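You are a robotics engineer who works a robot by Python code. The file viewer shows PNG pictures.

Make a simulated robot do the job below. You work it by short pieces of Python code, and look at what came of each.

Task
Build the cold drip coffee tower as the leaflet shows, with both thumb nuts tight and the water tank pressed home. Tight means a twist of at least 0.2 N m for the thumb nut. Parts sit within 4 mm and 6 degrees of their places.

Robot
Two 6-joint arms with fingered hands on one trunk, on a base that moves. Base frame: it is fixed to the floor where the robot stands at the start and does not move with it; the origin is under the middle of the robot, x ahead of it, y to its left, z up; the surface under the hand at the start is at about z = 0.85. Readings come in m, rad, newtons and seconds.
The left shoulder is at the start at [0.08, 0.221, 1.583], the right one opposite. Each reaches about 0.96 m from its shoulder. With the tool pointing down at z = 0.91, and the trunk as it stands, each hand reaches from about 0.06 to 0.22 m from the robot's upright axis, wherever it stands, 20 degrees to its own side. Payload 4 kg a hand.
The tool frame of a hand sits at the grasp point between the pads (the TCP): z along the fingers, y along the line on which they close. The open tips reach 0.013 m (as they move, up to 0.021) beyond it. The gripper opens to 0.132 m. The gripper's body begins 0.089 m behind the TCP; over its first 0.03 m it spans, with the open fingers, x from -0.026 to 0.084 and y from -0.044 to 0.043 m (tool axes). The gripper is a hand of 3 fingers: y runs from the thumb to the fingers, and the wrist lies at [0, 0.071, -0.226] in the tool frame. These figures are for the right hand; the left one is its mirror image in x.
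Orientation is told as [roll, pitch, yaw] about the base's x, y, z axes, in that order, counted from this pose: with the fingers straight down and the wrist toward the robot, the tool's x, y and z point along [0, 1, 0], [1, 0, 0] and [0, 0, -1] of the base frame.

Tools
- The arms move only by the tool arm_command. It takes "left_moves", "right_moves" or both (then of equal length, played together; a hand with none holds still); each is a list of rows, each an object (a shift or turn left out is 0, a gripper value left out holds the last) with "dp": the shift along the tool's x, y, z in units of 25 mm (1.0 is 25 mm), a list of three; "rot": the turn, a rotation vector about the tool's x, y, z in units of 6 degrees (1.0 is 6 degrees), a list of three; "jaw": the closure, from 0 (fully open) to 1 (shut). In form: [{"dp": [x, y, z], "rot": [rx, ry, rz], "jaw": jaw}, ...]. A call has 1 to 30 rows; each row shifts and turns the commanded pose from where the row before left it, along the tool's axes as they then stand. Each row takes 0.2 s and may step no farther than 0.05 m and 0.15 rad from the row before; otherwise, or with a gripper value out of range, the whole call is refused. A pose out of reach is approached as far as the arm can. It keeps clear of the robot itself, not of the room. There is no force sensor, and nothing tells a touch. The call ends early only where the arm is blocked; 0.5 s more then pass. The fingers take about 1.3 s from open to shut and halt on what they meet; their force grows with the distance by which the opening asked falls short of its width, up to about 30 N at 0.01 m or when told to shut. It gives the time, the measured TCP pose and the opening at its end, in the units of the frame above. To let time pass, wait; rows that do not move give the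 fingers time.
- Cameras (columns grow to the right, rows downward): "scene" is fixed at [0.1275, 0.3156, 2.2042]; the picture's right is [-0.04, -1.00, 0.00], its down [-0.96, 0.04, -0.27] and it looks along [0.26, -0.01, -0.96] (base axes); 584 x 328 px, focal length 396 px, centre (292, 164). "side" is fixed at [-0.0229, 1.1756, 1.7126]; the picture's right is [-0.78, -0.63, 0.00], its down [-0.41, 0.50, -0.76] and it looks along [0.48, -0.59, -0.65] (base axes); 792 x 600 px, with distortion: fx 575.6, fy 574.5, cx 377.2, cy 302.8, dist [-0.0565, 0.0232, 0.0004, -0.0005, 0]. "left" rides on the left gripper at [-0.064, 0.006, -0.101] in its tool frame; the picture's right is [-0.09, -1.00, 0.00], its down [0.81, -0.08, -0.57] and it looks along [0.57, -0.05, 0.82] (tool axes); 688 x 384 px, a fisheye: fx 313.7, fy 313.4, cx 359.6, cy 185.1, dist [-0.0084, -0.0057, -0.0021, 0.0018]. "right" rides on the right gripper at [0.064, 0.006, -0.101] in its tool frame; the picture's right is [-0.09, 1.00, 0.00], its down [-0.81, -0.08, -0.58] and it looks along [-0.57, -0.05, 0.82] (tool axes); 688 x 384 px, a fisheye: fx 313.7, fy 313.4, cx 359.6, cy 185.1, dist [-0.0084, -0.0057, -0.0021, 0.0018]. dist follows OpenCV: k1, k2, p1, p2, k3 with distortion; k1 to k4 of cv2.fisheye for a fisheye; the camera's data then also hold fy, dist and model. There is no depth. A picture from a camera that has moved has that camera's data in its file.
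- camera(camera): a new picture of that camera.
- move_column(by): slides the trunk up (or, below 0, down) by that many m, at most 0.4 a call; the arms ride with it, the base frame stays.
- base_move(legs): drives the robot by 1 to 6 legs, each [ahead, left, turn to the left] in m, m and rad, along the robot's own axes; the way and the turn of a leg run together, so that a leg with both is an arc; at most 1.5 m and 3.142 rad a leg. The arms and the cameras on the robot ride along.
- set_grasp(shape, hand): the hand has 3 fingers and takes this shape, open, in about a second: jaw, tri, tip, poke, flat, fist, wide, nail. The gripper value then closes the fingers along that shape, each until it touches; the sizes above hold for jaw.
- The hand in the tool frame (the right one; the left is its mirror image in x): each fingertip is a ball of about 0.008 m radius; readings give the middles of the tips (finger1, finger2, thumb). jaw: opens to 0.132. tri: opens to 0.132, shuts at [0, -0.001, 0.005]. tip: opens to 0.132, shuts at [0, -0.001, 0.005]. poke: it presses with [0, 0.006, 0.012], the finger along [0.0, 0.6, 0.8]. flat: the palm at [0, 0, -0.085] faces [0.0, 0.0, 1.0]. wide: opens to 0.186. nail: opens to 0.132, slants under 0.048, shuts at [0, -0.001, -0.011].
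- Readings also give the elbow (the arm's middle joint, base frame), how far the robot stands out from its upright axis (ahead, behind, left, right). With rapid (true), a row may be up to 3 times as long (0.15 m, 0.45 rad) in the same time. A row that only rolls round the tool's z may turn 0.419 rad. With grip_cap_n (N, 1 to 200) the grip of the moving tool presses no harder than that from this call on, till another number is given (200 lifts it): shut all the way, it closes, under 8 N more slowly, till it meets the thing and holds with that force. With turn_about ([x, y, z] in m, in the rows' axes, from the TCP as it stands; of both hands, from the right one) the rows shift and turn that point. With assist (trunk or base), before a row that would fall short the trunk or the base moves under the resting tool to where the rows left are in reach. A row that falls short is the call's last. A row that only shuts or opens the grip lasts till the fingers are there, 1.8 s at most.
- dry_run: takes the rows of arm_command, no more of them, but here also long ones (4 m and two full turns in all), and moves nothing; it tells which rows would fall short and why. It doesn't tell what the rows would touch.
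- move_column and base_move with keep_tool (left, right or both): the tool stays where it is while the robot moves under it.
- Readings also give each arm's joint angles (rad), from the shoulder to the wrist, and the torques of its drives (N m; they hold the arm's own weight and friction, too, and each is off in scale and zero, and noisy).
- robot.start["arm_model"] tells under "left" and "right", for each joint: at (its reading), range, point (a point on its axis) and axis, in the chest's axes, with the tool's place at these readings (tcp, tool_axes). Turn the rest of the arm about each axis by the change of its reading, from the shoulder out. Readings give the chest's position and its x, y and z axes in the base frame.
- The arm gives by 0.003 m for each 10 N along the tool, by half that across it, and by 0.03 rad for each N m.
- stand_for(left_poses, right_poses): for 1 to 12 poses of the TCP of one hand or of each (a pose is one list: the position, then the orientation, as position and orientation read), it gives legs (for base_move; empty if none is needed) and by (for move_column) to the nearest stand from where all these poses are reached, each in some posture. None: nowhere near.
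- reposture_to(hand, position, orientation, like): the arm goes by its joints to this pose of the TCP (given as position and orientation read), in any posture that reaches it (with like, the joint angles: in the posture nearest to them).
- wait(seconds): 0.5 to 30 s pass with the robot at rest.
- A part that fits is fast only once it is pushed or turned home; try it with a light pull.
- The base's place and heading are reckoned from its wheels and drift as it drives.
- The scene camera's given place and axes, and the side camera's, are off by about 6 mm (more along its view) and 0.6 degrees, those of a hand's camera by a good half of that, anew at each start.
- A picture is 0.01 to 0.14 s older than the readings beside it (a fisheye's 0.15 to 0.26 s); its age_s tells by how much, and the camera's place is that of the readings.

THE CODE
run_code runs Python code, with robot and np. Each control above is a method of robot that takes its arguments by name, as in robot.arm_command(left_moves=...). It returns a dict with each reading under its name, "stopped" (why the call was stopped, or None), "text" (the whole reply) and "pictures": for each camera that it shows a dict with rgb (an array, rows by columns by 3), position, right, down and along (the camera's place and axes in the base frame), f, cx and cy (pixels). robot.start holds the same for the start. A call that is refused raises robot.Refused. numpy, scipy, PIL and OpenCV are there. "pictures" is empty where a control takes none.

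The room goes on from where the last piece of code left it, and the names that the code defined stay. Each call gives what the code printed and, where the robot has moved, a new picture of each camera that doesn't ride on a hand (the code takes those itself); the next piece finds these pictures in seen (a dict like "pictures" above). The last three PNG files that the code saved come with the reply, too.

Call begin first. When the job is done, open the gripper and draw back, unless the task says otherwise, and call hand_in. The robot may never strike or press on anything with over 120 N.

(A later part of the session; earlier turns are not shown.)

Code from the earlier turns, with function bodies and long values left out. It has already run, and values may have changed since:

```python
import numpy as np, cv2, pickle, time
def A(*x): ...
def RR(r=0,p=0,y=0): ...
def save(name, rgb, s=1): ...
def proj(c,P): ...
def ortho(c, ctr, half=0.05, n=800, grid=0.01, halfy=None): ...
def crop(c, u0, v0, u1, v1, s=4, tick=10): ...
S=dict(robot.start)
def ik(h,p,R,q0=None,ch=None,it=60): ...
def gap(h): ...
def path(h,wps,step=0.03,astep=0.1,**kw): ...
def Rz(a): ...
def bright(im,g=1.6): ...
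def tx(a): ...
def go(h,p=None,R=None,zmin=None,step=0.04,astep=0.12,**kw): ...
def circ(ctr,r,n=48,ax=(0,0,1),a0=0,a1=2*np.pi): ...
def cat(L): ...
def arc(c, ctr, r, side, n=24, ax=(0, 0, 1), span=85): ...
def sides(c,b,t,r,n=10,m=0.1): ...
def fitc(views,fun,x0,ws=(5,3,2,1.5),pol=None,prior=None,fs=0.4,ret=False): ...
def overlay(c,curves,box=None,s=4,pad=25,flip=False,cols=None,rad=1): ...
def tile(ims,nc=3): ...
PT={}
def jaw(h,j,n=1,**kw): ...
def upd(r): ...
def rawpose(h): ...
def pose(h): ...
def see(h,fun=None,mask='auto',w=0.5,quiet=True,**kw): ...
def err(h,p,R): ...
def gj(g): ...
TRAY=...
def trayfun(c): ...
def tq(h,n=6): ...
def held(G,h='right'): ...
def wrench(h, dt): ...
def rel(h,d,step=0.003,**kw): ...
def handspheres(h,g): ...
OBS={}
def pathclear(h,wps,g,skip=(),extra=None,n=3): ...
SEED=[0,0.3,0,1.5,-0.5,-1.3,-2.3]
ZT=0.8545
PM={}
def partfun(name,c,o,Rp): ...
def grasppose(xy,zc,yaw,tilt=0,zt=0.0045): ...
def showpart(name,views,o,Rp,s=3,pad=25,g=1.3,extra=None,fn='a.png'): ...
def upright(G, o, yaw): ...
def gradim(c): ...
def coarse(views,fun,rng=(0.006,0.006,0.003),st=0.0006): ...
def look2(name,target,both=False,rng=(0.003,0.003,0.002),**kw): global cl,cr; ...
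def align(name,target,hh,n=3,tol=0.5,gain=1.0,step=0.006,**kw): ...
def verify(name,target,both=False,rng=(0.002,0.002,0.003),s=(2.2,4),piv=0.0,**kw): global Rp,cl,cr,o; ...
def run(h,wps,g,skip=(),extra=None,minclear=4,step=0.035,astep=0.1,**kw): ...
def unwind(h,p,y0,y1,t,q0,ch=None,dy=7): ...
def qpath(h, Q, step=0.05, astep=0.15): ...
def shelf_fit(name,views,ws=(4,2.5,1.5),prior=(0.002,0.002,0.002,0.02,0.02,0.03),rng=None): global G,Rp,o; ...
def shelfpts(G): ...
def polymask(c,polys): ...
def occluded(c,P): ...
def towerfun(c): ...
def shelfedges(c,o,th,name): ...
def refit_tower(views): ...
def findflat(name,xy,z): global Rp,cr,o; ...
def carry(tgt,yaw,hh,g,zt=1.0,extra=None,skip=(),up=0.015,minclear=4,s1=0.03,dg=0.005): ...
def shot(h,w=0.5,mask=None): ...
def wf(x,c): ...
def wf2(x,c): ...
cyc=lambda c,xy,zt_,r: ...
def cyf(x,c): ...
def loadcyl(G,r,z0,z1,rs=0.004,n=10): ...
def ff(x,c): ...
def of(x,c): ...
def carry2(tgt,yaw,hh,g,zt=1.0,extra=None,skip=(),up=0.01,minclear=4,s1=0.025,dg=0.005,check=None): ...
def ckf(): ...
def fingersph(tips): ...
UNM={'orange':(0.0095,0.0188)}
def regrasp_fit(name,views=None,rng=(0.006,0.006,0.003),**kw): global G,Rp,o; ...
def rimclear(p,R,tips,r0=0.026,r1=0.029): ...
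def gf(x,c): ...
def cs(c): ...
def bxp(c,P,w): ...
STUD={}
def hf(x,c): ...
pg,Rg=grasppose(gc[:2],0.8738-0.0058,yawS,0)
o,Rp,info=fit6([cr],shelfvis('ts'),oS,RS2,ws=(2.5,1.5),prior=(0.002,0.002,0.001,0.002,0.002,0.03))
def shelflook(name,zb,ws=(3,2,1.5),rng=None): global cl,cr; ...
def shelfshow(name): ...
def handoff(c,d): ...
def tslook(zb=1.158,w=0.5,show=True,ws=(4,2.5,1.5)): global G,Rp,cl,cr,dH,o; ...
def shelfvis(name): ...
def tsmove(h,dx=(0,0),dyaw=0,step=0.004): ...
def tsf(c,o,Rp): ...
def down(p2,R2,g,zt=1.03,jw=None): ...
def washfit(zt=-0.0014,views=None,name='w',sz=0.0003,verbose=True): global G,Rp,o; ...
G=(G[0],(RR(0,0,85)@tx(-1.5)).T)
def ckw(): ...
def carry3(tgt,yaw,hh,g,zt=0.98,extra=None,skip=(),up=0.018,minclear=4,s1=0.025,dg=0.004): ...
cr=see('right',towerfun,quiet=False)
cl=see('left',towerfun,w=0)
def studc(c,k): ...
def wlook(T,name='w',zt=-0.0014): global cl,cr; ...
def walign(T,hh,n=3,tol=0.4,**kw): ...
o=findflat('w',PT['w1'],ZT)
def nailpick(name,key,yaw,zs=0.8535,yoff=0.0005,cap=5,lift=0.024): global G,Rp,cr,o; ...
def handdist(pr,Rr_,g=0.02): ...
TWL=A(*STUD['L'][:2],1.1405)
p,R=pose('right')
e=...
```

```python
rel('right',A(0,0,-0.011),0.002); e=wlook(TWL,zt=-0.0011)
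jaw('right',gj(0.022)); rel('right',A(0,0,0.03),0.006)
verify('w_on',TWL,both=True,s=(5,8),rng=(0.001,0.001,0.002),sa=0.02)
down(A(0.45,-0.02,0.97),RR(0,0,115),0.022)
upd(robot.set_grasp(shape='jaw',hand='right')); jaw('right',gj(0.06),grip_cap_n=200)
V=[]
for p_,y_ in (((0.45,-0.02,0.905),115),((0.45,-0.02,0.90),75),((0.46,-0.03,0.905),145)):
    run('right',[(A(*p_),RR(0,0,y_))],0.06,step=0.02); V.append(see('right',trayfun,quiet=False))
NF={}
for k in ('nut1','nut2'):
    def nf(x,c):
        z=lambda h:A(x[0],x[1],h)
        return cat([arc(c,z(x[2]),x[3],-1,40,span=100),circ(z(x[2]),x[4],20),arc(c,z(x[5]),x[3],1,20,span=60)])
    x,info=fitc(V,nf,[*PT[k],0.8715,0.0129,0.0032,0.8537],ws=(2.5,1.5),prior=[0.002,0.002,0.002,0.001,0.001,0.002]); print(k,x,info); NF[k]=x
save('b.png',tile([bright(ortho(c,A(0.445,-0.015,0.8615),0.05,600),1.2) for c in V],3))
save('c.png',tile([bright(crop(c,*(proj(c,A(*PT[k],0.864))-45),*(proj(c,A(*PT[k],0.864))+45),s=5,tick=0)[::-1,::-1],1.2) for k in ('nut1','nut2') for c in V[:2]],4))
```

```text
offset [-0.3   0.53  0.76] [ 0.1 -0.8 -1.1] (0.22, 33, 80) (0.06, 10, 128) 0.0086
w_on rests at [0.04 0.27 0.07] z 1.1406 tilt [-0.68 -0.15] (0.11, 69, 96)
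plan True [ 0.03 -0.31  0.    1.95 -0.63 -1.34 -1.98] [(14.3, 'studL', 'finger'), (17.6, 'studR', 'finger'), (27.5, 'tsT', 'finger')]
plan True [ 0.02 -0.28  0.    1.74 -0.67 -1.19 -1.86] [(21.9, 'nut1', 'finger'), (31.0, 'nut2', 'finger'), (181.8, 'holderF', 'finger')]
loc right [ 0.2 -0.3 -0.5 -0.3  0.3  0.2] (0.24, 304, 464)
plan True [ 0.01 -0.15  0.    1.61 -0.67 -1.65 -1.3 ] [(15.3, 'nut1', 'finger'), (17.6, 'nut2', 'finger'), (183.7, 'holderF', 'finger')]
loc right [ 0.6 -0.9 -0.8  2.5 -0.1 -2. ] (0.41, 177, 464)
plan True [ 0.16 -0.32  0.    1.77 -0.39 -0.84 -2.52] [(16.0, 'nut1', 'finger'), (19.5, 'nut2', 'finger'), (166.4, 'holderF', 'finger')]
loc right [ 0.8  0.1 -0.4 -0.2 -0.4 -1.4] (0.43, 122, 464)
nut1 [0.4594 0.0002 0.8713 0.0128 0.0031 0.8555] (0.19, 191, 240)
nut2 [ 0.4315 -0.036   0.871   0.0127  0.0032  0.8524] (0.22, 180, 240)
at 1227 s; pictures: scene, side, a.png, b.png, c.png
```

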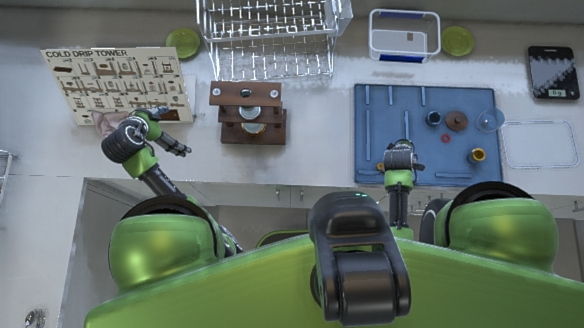

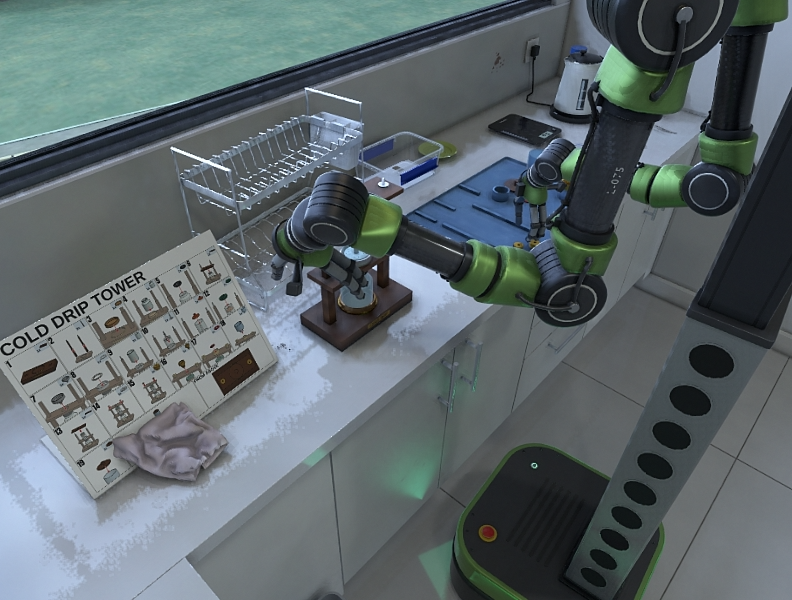

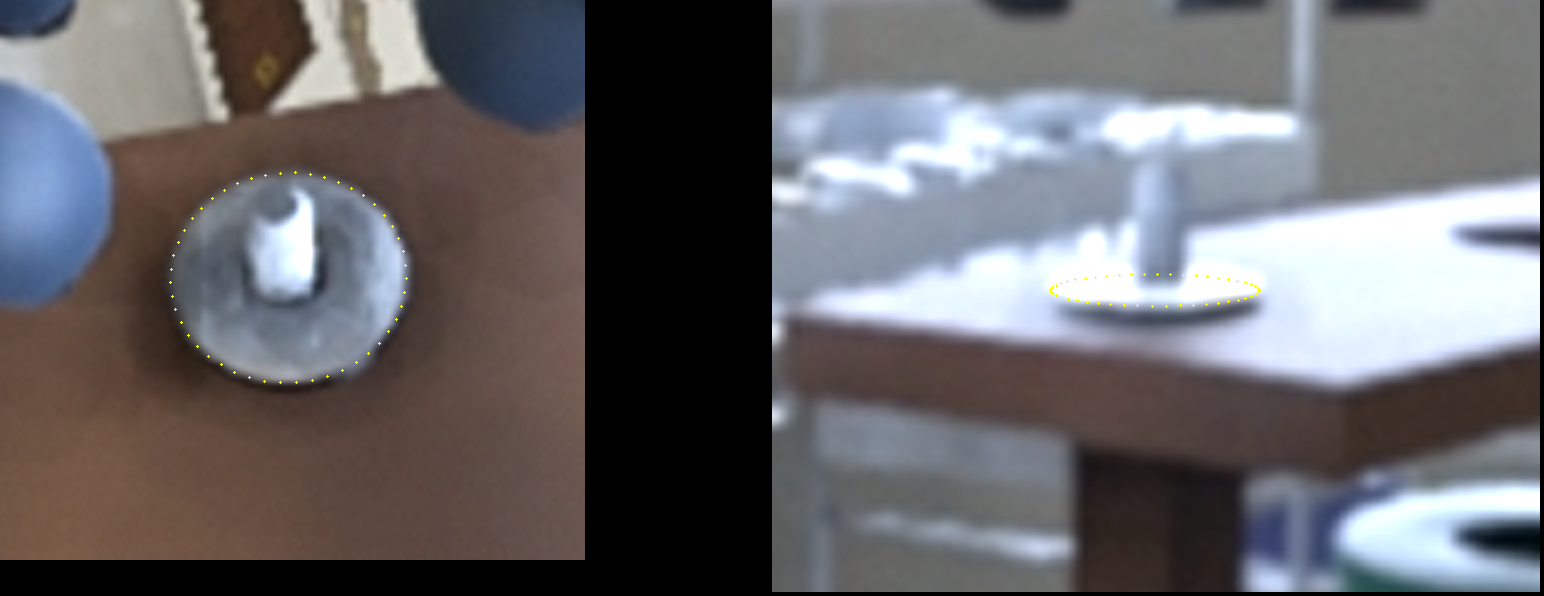

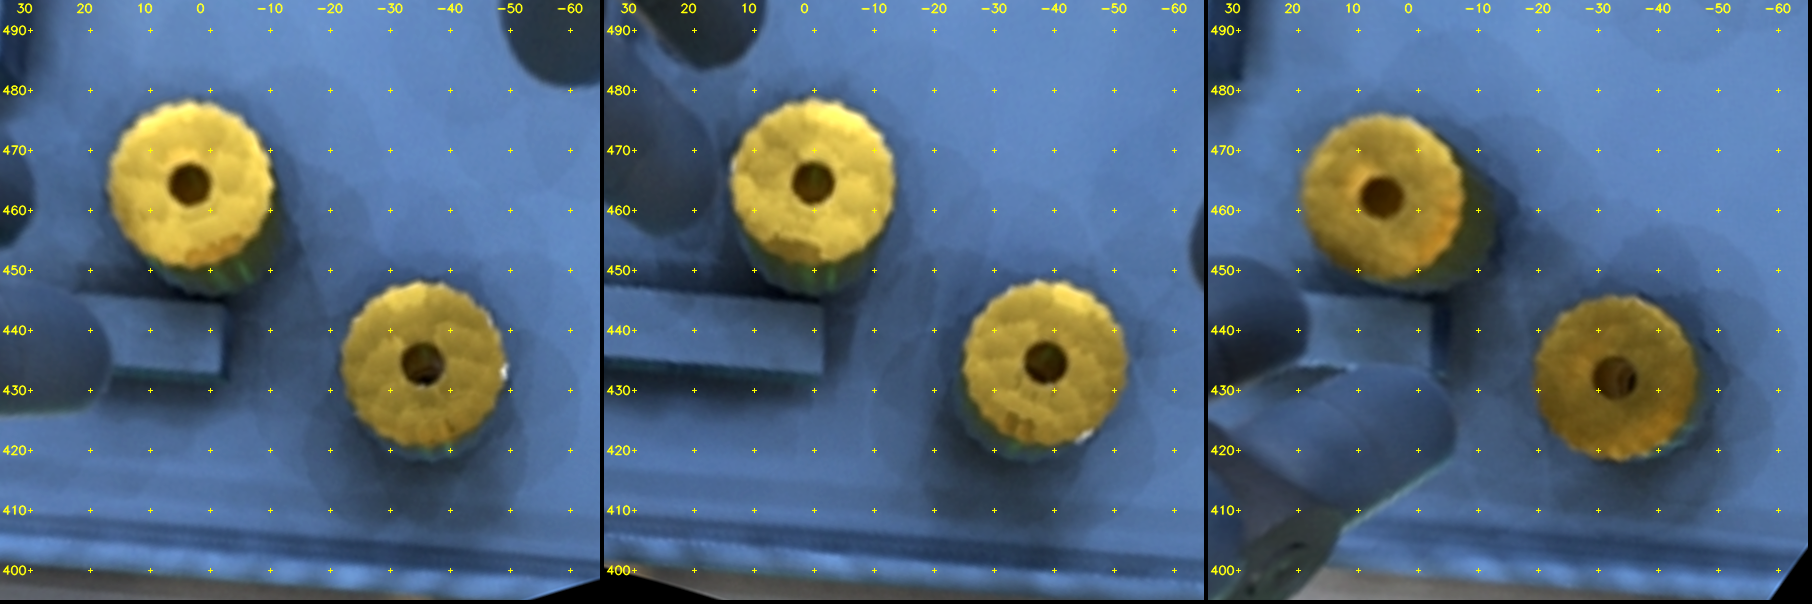

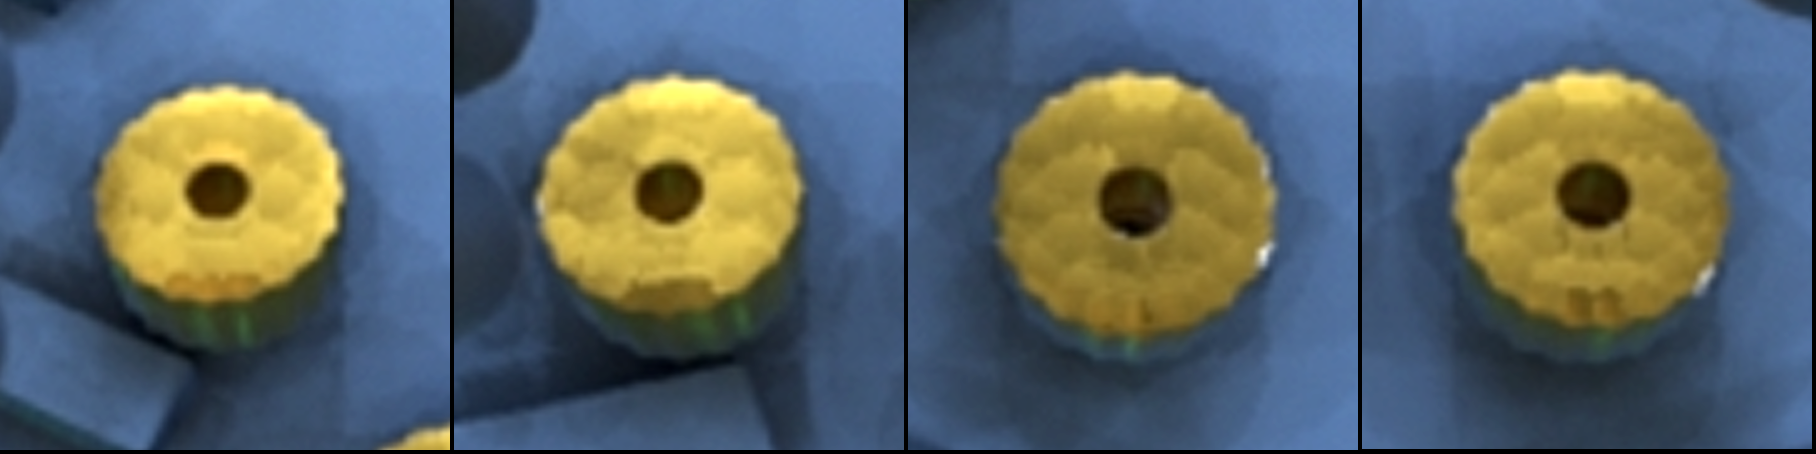

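```python
PM['nut']=[('full',0.0128,0.0167),('full',0.0031,0.0167)]; UNM['nut']=(0.0145,0.0167)
for k in ('nut1','nut2'): PT[k]=NF[k][:2].copy()
OBS['rib']=(A(0.4415,0.035,0.857),A(0.0063,0.037,0.0045),Rz(-4.6)); OBS['rim']=(A(0.4015,-0.02,0.856),A(0.0025,0.2,0.003),Rz(-4.6))
def nutpick(key,yaw,zc=0.8642):
    global G,o,Rp,cr,pg,Rg
    pg,Rg=grasppose(PT[key],zc,yaw); pg=pg-Rg@A(0,0.0015,0)
    run('right',[(pg+A(0,0,0.04),Rg),(pg+A(0,0,0.025),Rg,gj(0.029))],0.029,step=0.015)
    upd(robot.wait(seconds=0.5)); o=findflat('nut',PT[key],ZT); PT[key]=o[:2].copy()
    pg,Rg=grasppose(PT[key],zc,yaw); pg=pg-Rg@A(0,0.0015,0); print(pathclear('right',[(pg,Rg)],0.029,skip=[key]))
    go('right',pg,Rg,step=0.005); cr=see('right',trayfun); e=err('right',pg,Rg)[0]; print(e)
    if np.linalg.norm(e)>0.9: rel('right',e/1000); cr=see('right',trayfun); print(err('right',pg,Rg)[0])
    o=findflat('nut',PT[key],ZT); p,R=pose('right'); G=(R.T@(o-p),R.T); print(G[0])
    im1=bright(overlay(cr,[partfun('nut',cr,o,np.eye(3))],box=(270,110,450,260),s=4.5,flip=True),1.0)
    jaw('right',1.0,grip_cap_n=15); upd(robot.wait(seconds=0.5)); print(gap('right'),S['right_fingertips'])
    TRAY.pop(key,None); OBS.pop(key,None)
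    rel('right',A(0,0,0.025),0.006); cr=see('right',trayfun); print(gap('right'),S['right_fingertips'])
    regrasp_fit('nut',rng=(0.003,0.003,0.001),piv=0.0167,sa=0.05,sp=(0.003,0.003,0.0005)); print(G[0])
    save('a.png',tile([im1,bright(overlay(cr,[partfun('nut',cr,o,Rp)],box=(270,110,450,260),s=4.5,flip=True),1.0)],2))
nutpick('nut2',124)
```

```text
plan True [ 0.12 -0.34  0.    1.75 -0.62 -1.   -2.05] [(11.8, 'nut2', 'finger'), (17.2, 'nut1', 'finger'), (21.1, 'rib', 'finger')]
loc right [ 0.9  0.  -0.4  0.1  0.3  1. ] (0.28, 240, 464)
nut [ 0.4314 -0.0361  0.8545] (0.23, 66, 72)
[(-0.5, 'rim', 'finger'), (3.0, 'rib', 'finger'), (11.1, 'nut1', 'finger')]
[-0.1304 -0.4882  0.0309]
loc right [ 0.4  0.2 -0.6 -1.5 -0.1 -0.7] (0.29, 214, 464)
nut [ 0.4316 -0.0358  0.8545] (0.3, 59, 72)
[0.     0.0014 0.0143]
0.0183 [[0.0126, 0.0152, 0.0053], [-0.0113, 0.0174, 0.0048], [-0.0001, -0.0175, 0.0029]]
0.0179 [[0.0126, 0.0152, 0.0053], [-0.0123, 0.0165, 0.0047], [-0.0004, -0.0164, 0.0026]]
nut in-hand change [-0.17  0.23 -0.23] tilt [-0.62  2.85] (0.31, 64, 72)
[-0.0001  0.0016  0.0141]
at 1236 s; pictures: scene, side, a.png
```

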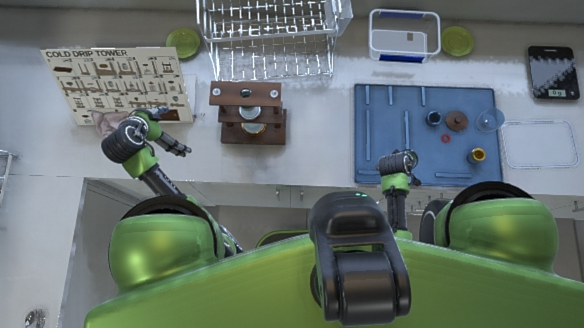

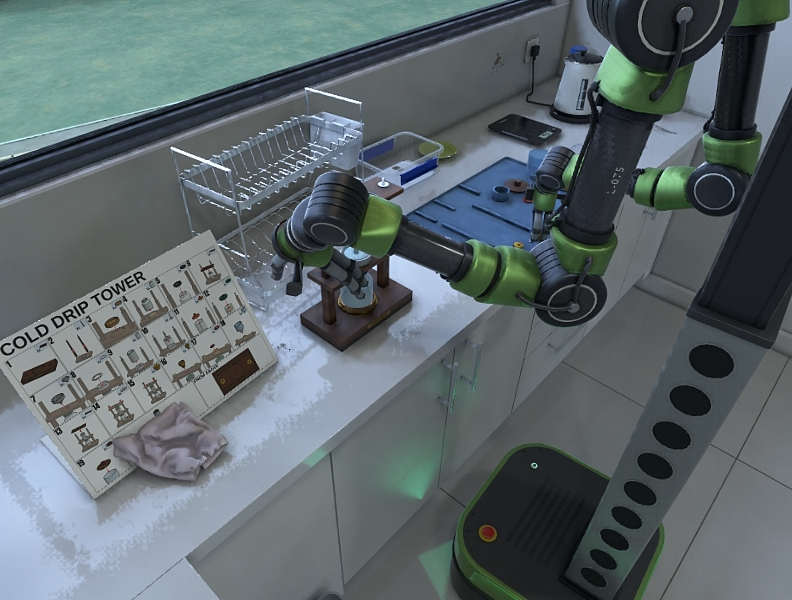

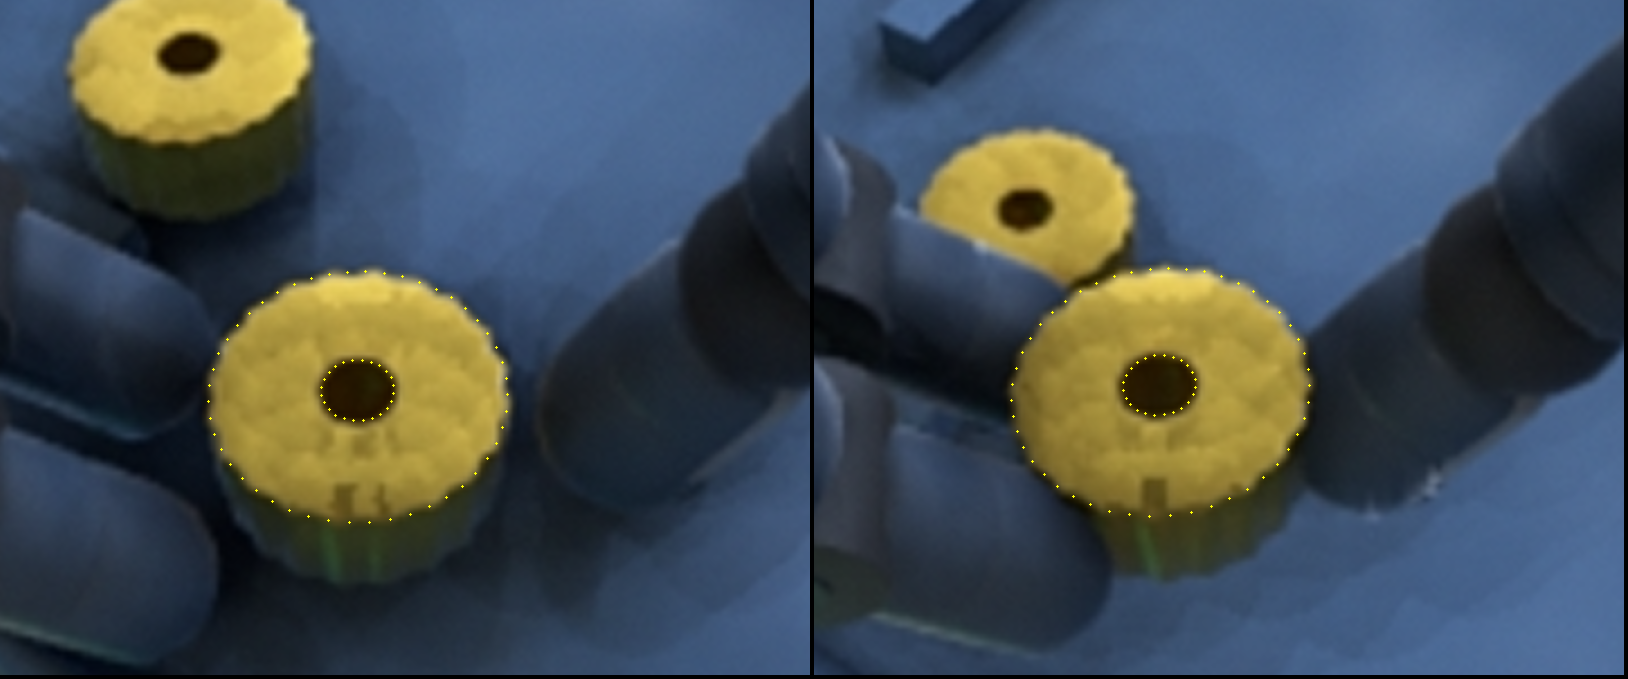

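```python
PM['nut']=[('full',0.0128,0.0167),('full',0.0031,0.0167),('near',0.0128,-0.001)]
kn=dict(rng=(0.0015,0.0015,0.001),piv=0.012,sa=0.05,sp=(0.002,0.002,0.0004))
upd(robot.wait(seconds=1)); cr=see('right',trayfun); regrasp_fit('nut',**kn); print(G[0])
TNR=A(*STUD['R'][:2],1.1435); TNL=A(*STUD['L'][:2],1.1435)
for nm,T in (('R',TNR),('L',TNL)):
    q=np.array(SEED); out=[]
    for y in range(100,230,5):
        pp,Rr=upright(G,T+A(0,0,0.01),y); q1,e=ik('right',pp,Rr,SEED)
        if e<1e-3: out.append((y,round(q1[3],2),round(q1[5],2),round(q1[6],2)))
    print(nm,out[:3],out[-3:])
carry3(TNR,190,0.024,0.018,skip=['studR'],extra=loadcyl(G,0.013,-0.001,0.017))
e=look2('nut',TNR,both=False,**kn)
showpart('nut',[cr,cl],o,Rp,s=[5,10],pad=35,extra=lambda c:[studc(c,'R')],g=1.1)
```

```text
nut in-hand change [ 0.12 -0.06 -0.1 ] tilt [-0.59  3.19] (0.31, 64, 102)
[-0.      0.0015  0.014 ]
R [(120, np.float64(1.43), np.float64(-1.99), np.float64(-1.72)), (125, np.float64(1.46), np.float64(-1.95), np.float64(-1.79)), (130, np.float64(1.48), np.float64(-1.9), np.float64(-1.86))] [(190, np.float64(1.66), np.float64(-1.5), np.float64(-2.76)), (195, np.float64(1.67), np.float64(-1.48), np.float64(-2.84)), (200, np.float64(1.67), np.float64(-1.47), np.float64(-2.92))]
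L [(110, np.float64(0.21), np.float64(-1.73), np.float64(-1.06)), (115, np.float64(0.4), np.float64(-1.77), np.float64(-1.19)), (120, np.float64(0.51), np.float64(-1.76), np.float64(-1.29))] [(205, np.float64(1.11), np.float64(-1.26), np.float64(-2.77)), (210, np.float64(1.12), np.float64(-1.24), np.float64(-2.86)), (215, np.float64(1.12), np.float64(-1.23), np.float64(-2.96))]
plan True [-0.6   0.45  0.    1.68 -0.24 -1.53 -2.77] [(26.3, 'tsT', 'load'), (27.7, 'nut1', 'finger'), (35.5, 'postR', 'load')]
nut in-hand change [0.19 0.05 0.45] tilt [1.14 1.38] (0.42, 56, 102)
  offset [ 1.24  1.87 24.01] loc (0.24, 208, 260) (0.36, 450, 661) gap 0.0183
at 1247 s; pictures: scene, side, a.png
```

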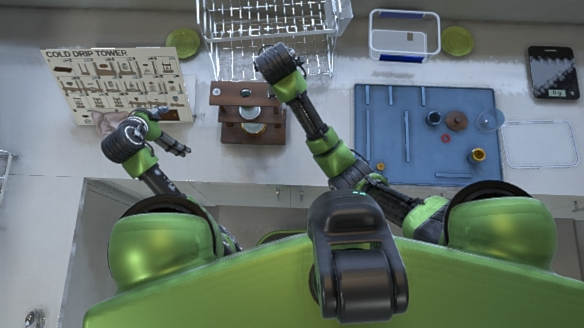

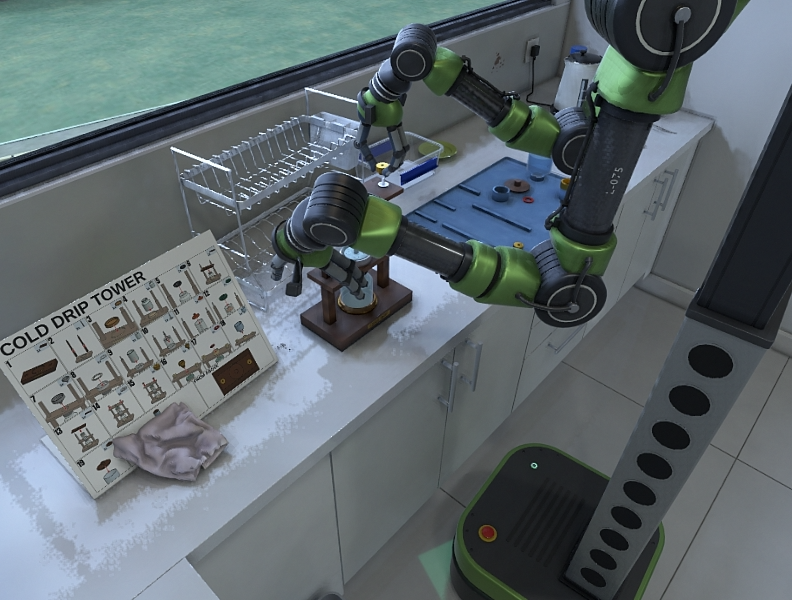

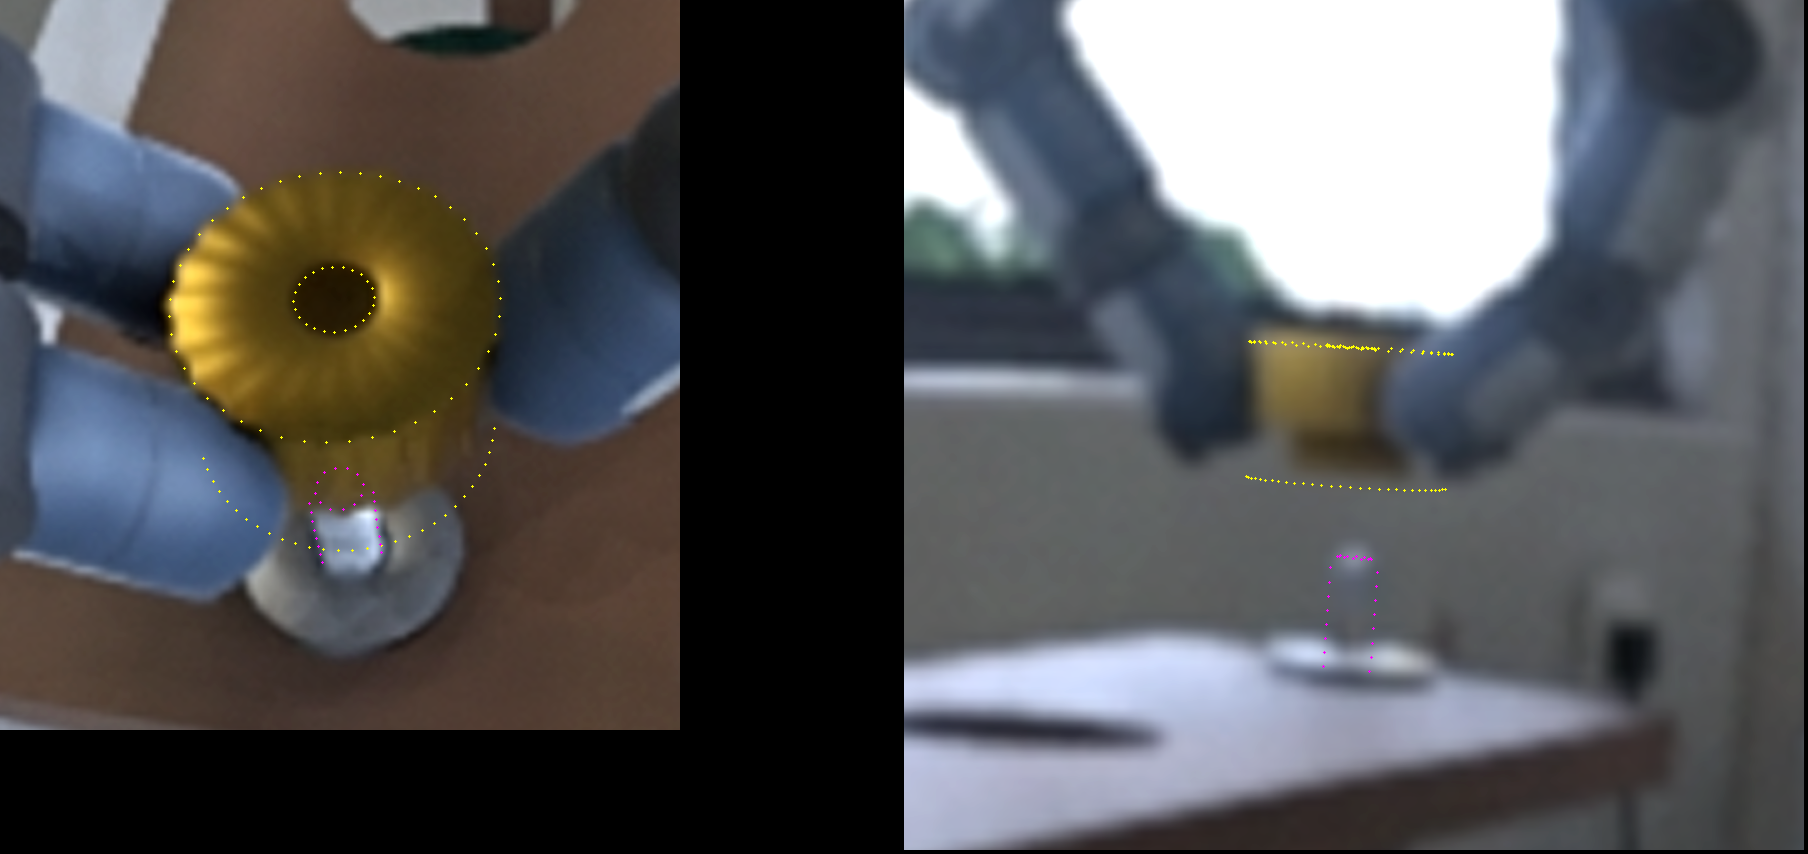

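```python
partfun0=partfun
def partfun(name,c,o,Rp):
    if name=='nut':
        ax=Rp[:,2]; z=lambda h:o+ax*h
        if c['h']=='right': return cat([circ(z(0.0167),0.0128,48,ax),circ(z(0.0167),0.0031,24,ax),arc(c,z(0.0037),0.0128,1,16,ax,span=50)])
        return cat([arc(c,z(0.0167),0.0128,-1,14,ax,span=70),sides(c,z(0.0037),z(0.0167),0.0128,8,0.2),sides(c,z(-0.001),z(0.003),0.008,4,0.25),arc(c,z(-0.001),0.008,1,10,ax,span=50),arc(c,z(0.0037),0.0128,1,14,ax,span=75)])
    return partfun0(name,c,o,Rp)
kn=dict(rng=(0.0015,0.0015,0.002),piv=0.012,sa=0.04,sp=(0.002,0.002,0.002))
e=look2('nut',TNR,both=True,**kn); print(G[0])
pp,Rr=upright(G,TNR+A(0,0,0.018),195); path('right',[(pp,Rr)],0.003,0.05)
e=look2('nut',TNR,both=True,**kn)
e=align('nut',TNR,0.017,n=3,tol=0.4,step=0.003,both=True,**kn); print(G[0])
showpart('nut',[cr,cl],o,Rp,s=[5,12],pad=25,extra=lambda c:[studc(c,'R')],g=1.2)
```

```text
nut in-hand change [ 2.7   0.73 -2.92] tilt [3.57 4.91] (0.5, 77, 150)
  offset [ 0.94 -1.14 26.91] loc (0.23, 205, 260) (0.36, 455, 661) gap 0.0183
[0.0029 0.0023 0.0115]
nut in-hand change [ 0.26 -0.12 -0.31] tilt [-0.59 -0.58] (0.43, 83, 150)
  offset [-0.49 -0.2  19.36] loc (0.28, 204, 273) (0.36, 456, 661) gap 0.0183
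nut in-hand change [-1.14 -0.96  1.37] tilt [-1.25 -1.78] (0.43, 79, 150)
  offset [ 0.71  0.23 15.23] loc (0.25, 188, 273) (0.35, 465, 661) gap 0.0173
nut in-hand change [ 2.3   0.24 -2.63] tilt [-0.69  1.35] (0.47, 81, 150)
  offset [ 1.02 -2.01 18.76] loc (0.27, 201, 273) (0.36, 467, 661) gap 0.0173
nut in-hand change [ 0.74 -0.16 -0.64] tilt [-1.59  2.38] (0.48, 76, 150)
  offset [ 0.57 -1.45 18.37] loc (0.25, 199, 273) (0.35, 465, 661) gap 0.0173
[0.005  0.0013 0.0093]
at 1253 s; pictures: scene, side, a.png
```

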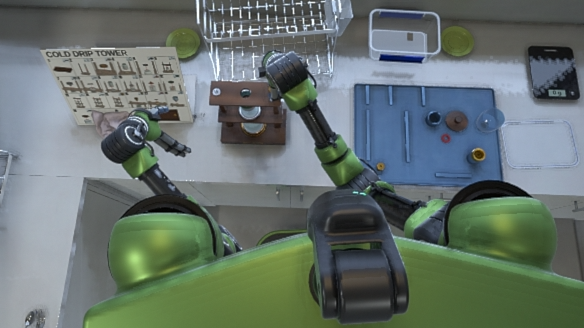

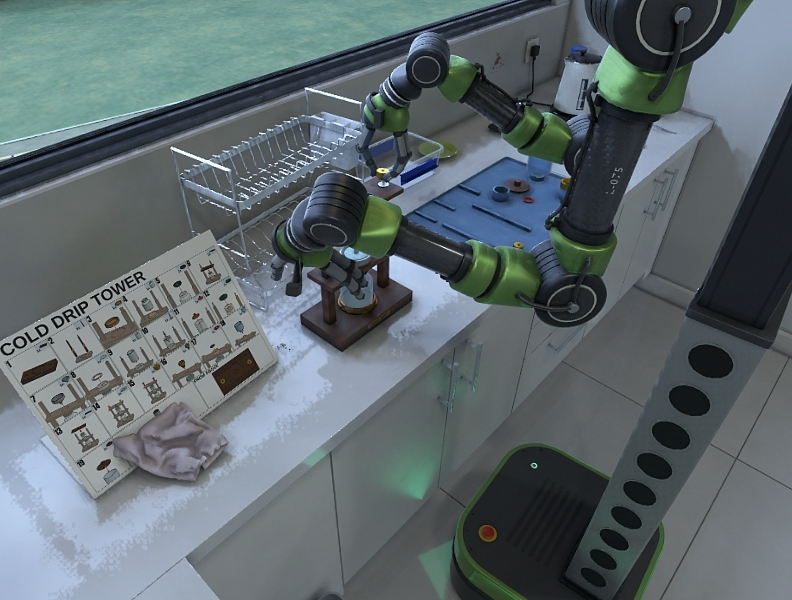

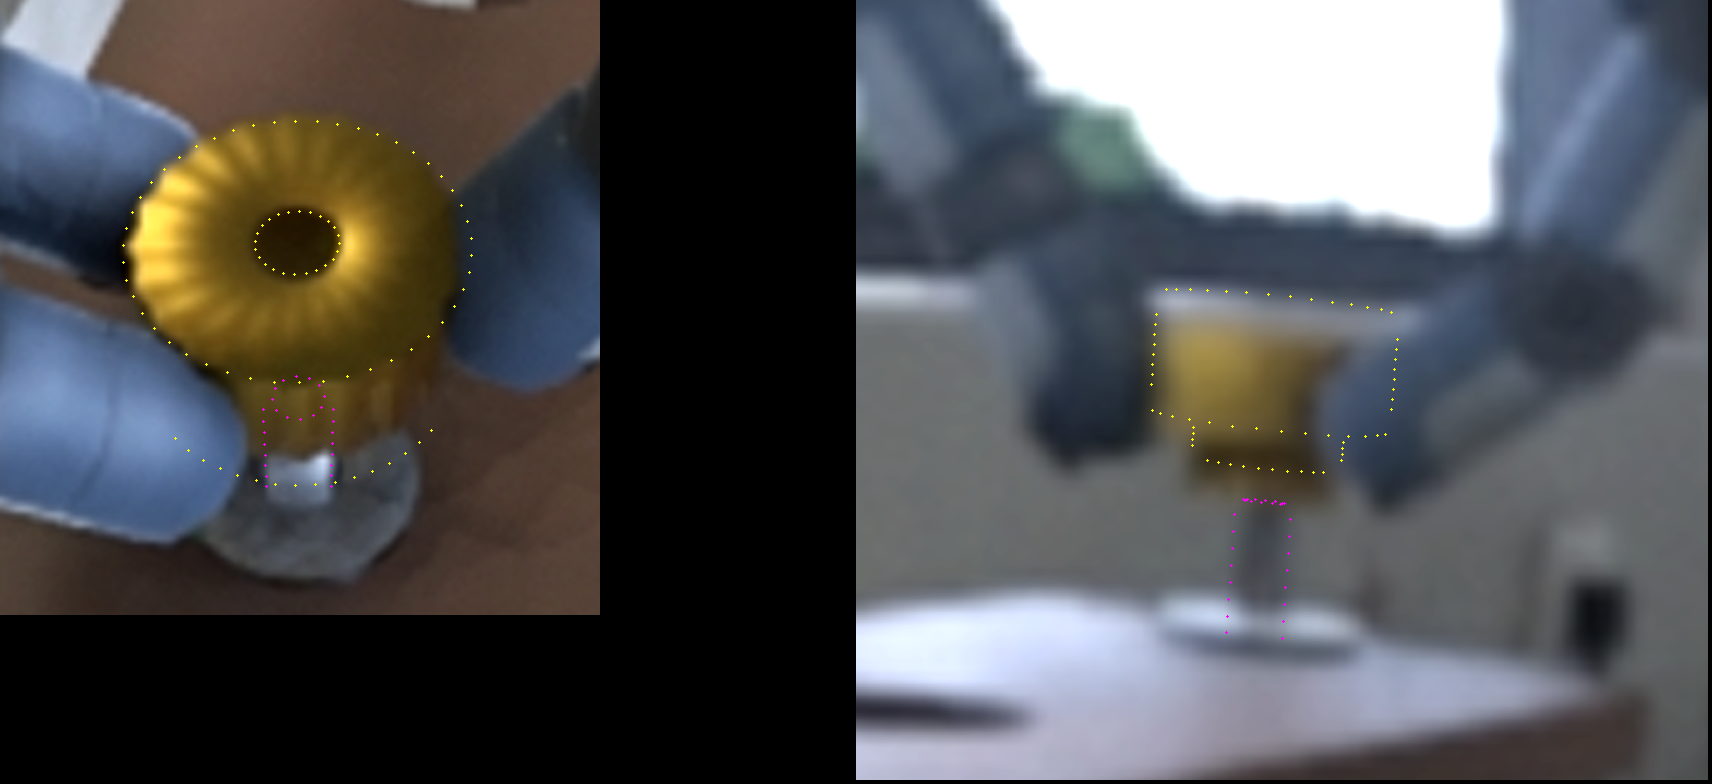

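```python
rel('right',A(0,0,0.008),0.004)
def yel(c):
    d={k:v for k,v in c.items() if k not in ('_f','_g')}; im=np.asarray(c['rgb']).astype(float)
    y=(0.6*im[...,0]+0.4*im[...,1]-im[...,2])/(im.sum(2)/3+25); d['rgb']=np.clip((np.clip(y,0,1)*12)**2,0,255)[...,None].repeat(3,2).astype(np.float32); return d
Gn0=(A(0,0.0015,0.0140),tx(0)@(RR(0,0,0)@tx(-3.0)).T)
G=Gn0
pp,Rr=upright(G,TNR+A(0,0,0.024),175); path('right',[(pp,Rr)],0.003,0.06)
cr=see('right',towerfun,quiet=False); cl=see('left',towerfun,w=0,quiet=False); o,Rp=held(G)
def nsil(c,o,Rp,hk=0.0037,rc=0.008):
    ax=Rp[:,2]; z=lambda h:o+ax*h
    return cat([arc(c,z(0.0167),0.0128,-1,14,ax,span=70),sides(c,z(hk),z(0.0167),0.0128,8,0.2),sides(c,z(-0.001),z(0.003),rc,4,0.25),arc(c,z(-0.001),rc,1,10,ax,span=50)])
cy=yel(cl); u=proj(cl,o+A(0,0,0.0)); box=(u[0]-25,u[1]-25,u[0]+25,u[1]+25)
save('a.png',tile([bright(overlay(cr,[partfun('nut',cr,o,Rp),studc(cr,'R')],s=4,flip=True,pad=30),1.2),bright(overlay(cl,[nsil(cl,o,Rp),studc(cl,'R'),circ(TNR-A(0,0,0.001),0.011,24)],box=box,s=12,flip=True),1.2),bright(overlay(cy,[nsil(cl,o,Rp)],box=box,s=12,flip=True),1.5)],3))
```

```text
loc right [-0.2 -0.1  0.6 -0.6  1.2  0.4] (0.23, 196, 256)
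loc left [ 0.6 -0.3 -0.5  1.7 -0.8 -0.1] (0.35, 450, 661)
at 1257 s; pictures: scene, side, a.png
```

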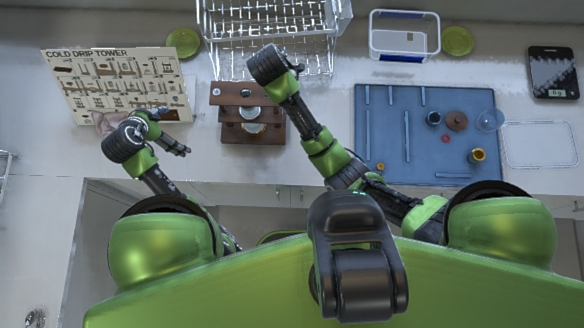

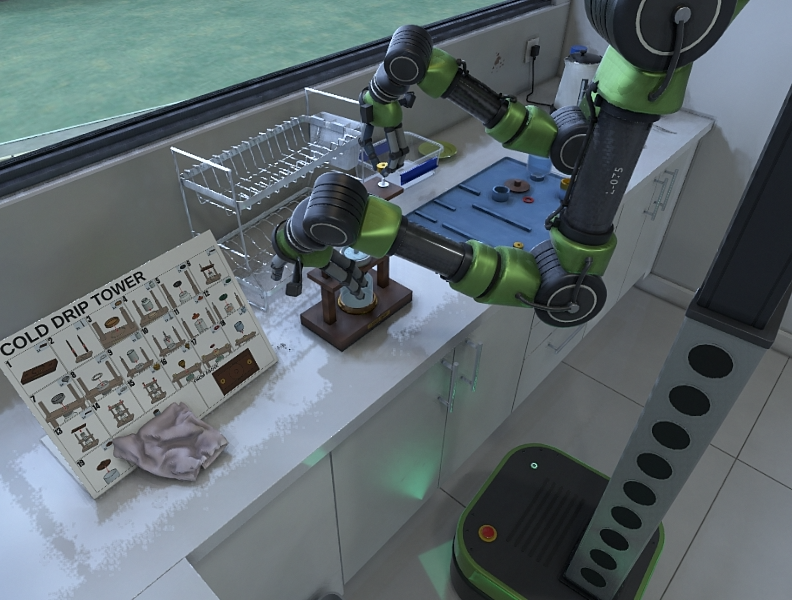

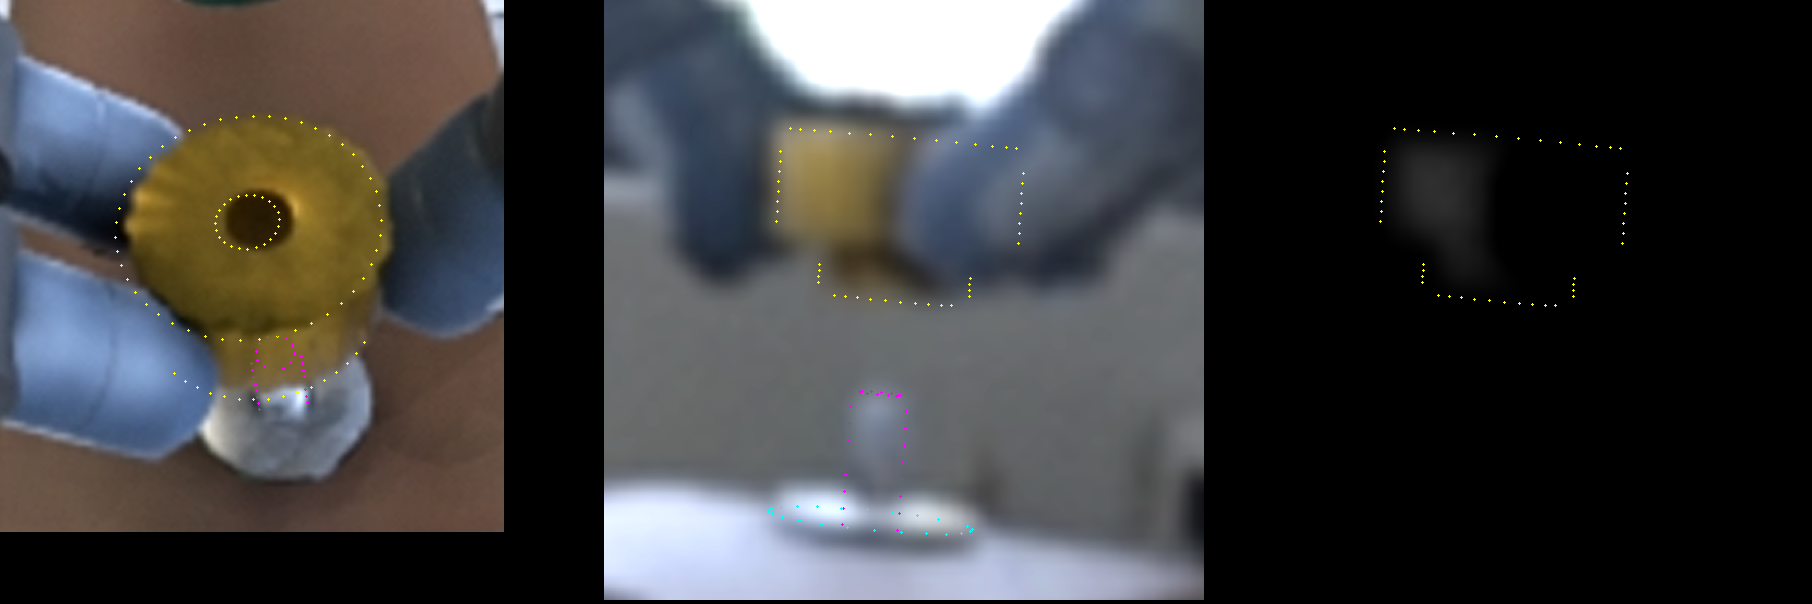

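```python
def nutfit(zt=0.0140):
    global G,o,Rp
    p,R=pose('right')
    m=cr['mask'].astype(np.uint8); o0,R0_=held(G); cv2.fillConvexPoly(m,np.round(proj(cr,circ(o0+R0_[:,2]*0.0167,0.0145,24,R0_[:,2])[0])).astype(np.int32),0); cr['mask']=m>0
    def f(x,c):
        Rr=R@G[1]; oo=p+R@A(x[0],x[1],zt)+Rr[:,2]*0.0167
        return cat([circ(oo,0.0128+x[2],48,Rr[:,2]),circ(oo,0.0032+x[3],32,Rr[:,2])])
    x,info=fitc([cr],f,[G[0][0],G[0][1],0,0],ws=(4,2.5,1.5),prior=[0.003,0.003,0.0003,0.0003])
    G=(A(x[0],x[1],zt),G[1]); o,Rp=held(G); return np.round(x*1000,2),info
def nlook(T,zt=0.0140):
    global cr,cl
    cr=see('right',towerfun); cl=see('left',towerfun,w=0); r=nutfit(zt); e=(o-T)*1000; print('offset',np.round(e,2),r,cr['info'],gap('right')); return e
def nshow(k,fn='a.png',s=12):
    u=proj(cl,STUD[k]+A(0,0,0.004)); w=300/s; box=(u[0]-w,u[1]-w,u[0]+w,u[1]+w)
    save(fn,tile([bright(overlay(cr,[partfun('nut',cr,o,Rp),studc(cr,k)],s=4.5,flip=True,pad=25),1.2),bright(overlay(cl,[nsil(cl,o,Rp,rc=0.0072),studc(cl,k),circ(A(*STUD[k][:2],1.1425),0.011,24)],box=box,s=s,flip=True),1.2)],2))
e=nlook(TNR)
pp,Rr=upright(G,TNR+A(0,0,0.018),197); path('right',[(pp,Rr)],0.003,0.06); e=nlook(TNR)
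for i in range(3):
    if np.hypot(*e[:2])<0.4 and abs(e[2]-17)<1.2: break
    rel('right',-e/1000*A(0.8,0.8,1)+A(0,0,0.017),0.003); e=nlook(TNR)
nshow('R')
```

```text
offset [ 0.36 -0.04 24.57] (array([-0.17,  0.34, -0.11,  0.08]), (0.26, 65, 80)) (0.22, 201, 256) 0.0171
offset [-1.02  0.31 18.34] (array([-0.19,  0.44, -0.33,  0.11]), (0.22, 66, 80)) (0.27, 200, 268) 0.0172
offset [-0.01 -0.69 17.39] (array([-0.2 ,  0.65, -0.34,  0.15]), (0.16, 66, 80)) (0.27, 212, 270) 0.0172
offset [ 0.35 -0.41 16.44] (array([-0.21,  0.65, -0.32,  0.15]), (0.18, 67, 80)) (0.24, 208, 268) 0.0172
offset [ 0.11 -0.06 17.47] (array([-0.21,  0.64, -0.32,  0.15]), (0.18, 68, 80)) (0.27, 207, 268) 0.0172
at 1262 s; pictures: scene, side, a.png
```

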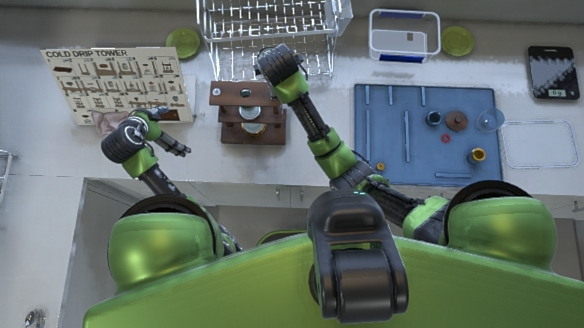

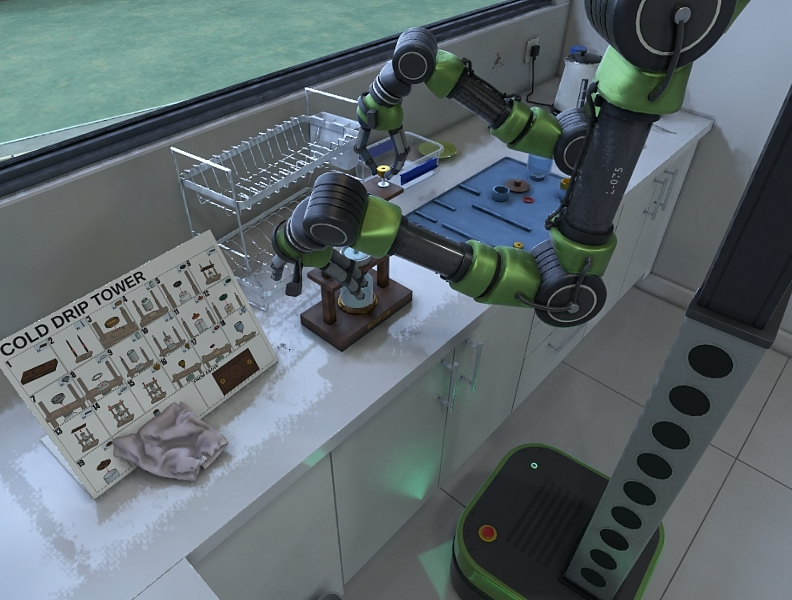

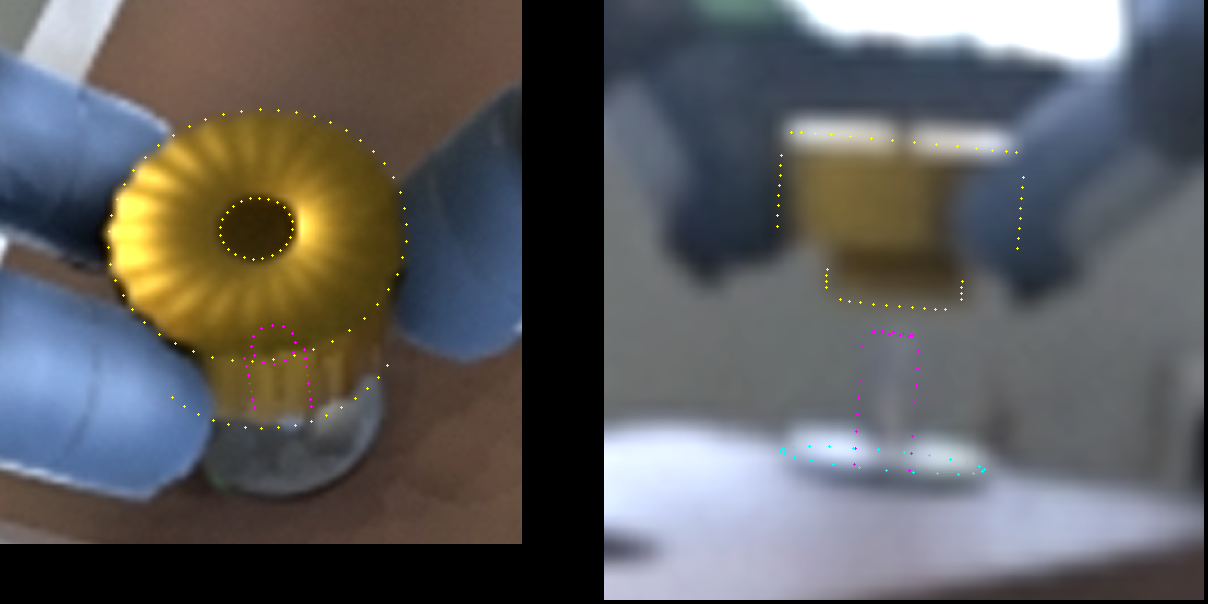

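```python
T0=tq('right',4)
for k in range(8):
    rel('right',A(0,0,-0.0015),0.0015); e=nlook(TNR); w=wrench('right',tq('right',2)-T0); print('   force',np.round(w,2))
    if w[2]<-3: break
nshow('R')
```

```text
offset [ 0.3   0.59 15.59] (array([-0.21,  0.64, -0.33,  0.15]), (0.19, 69, 80)) (0.26, 209, 267) 0.0172
   force [-1.51 -1.44  0.72  0.3  -0.26  0.  ]
offset [-0.51  0.93 14.66] (array([-0.2 ,  0.66, -0.33,  0.16]), (0.18, 68, 80)) (0.24, 203, 268) 0.0172
   force [-1.77 -0.89  0.54  0.16 -0.44 -0.04]
offset [-0.38  0.47 12.52] (array([-0.22,  0.65, -0.31,  0.15]), (0.18, 66, 80)) (0.27, 214, 270) 0.0172
   force [-1.97 -0.6  -0.11  0.21 -0.41 -0.1 ]
offset [ 0.06  0.68 11.69] (array([-0.21,  0.65, -0.31,  0.15]), (0.16, 68, 80)) (0.29, 211, 269) 0.0172
   force [-2.25 -1.32  0.47  0.29 -0.5   0.04]
offset [0.24 0.95 9.65] (array([-0.21,  0.66, -0.32,  0.15]), (0.2, 68, 80)) (0.26, 209, 269) 0.0172
   force [-0.5  -0.16  0.44  0.06 -0.12  0.03]
offset [-0.13  0.66  7.95] (array([-0.2 ,  0.65, -0.29,  0.16]), (0.17, 71, 80)) (0.28, 211, 270) 0.0172
   force [-1.29 -1.17  0.31  0.28 -0.19 -0.  ]
offset [-0.11  0.94  6.82] (array([-0.2 ,  0.65, -0.29,  0.16]), (0.2, 69, 80)) (0.26, 208, 270) 0.0172
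   force [-1.62 -0.68  1.02  0.13 -0.34 -0.02]
offset [0.21 0.65 5.1 ] (array([-0.2 ,  0.66, -0.29,  0.17]), (0.18, 71, 80)) (0.29, 200, 270) 0.0172
   force [-1.95 -0.83  0.55  0.22 -0.33 -0.05]
at 1281 s; pictures: scene, side, a.png
```

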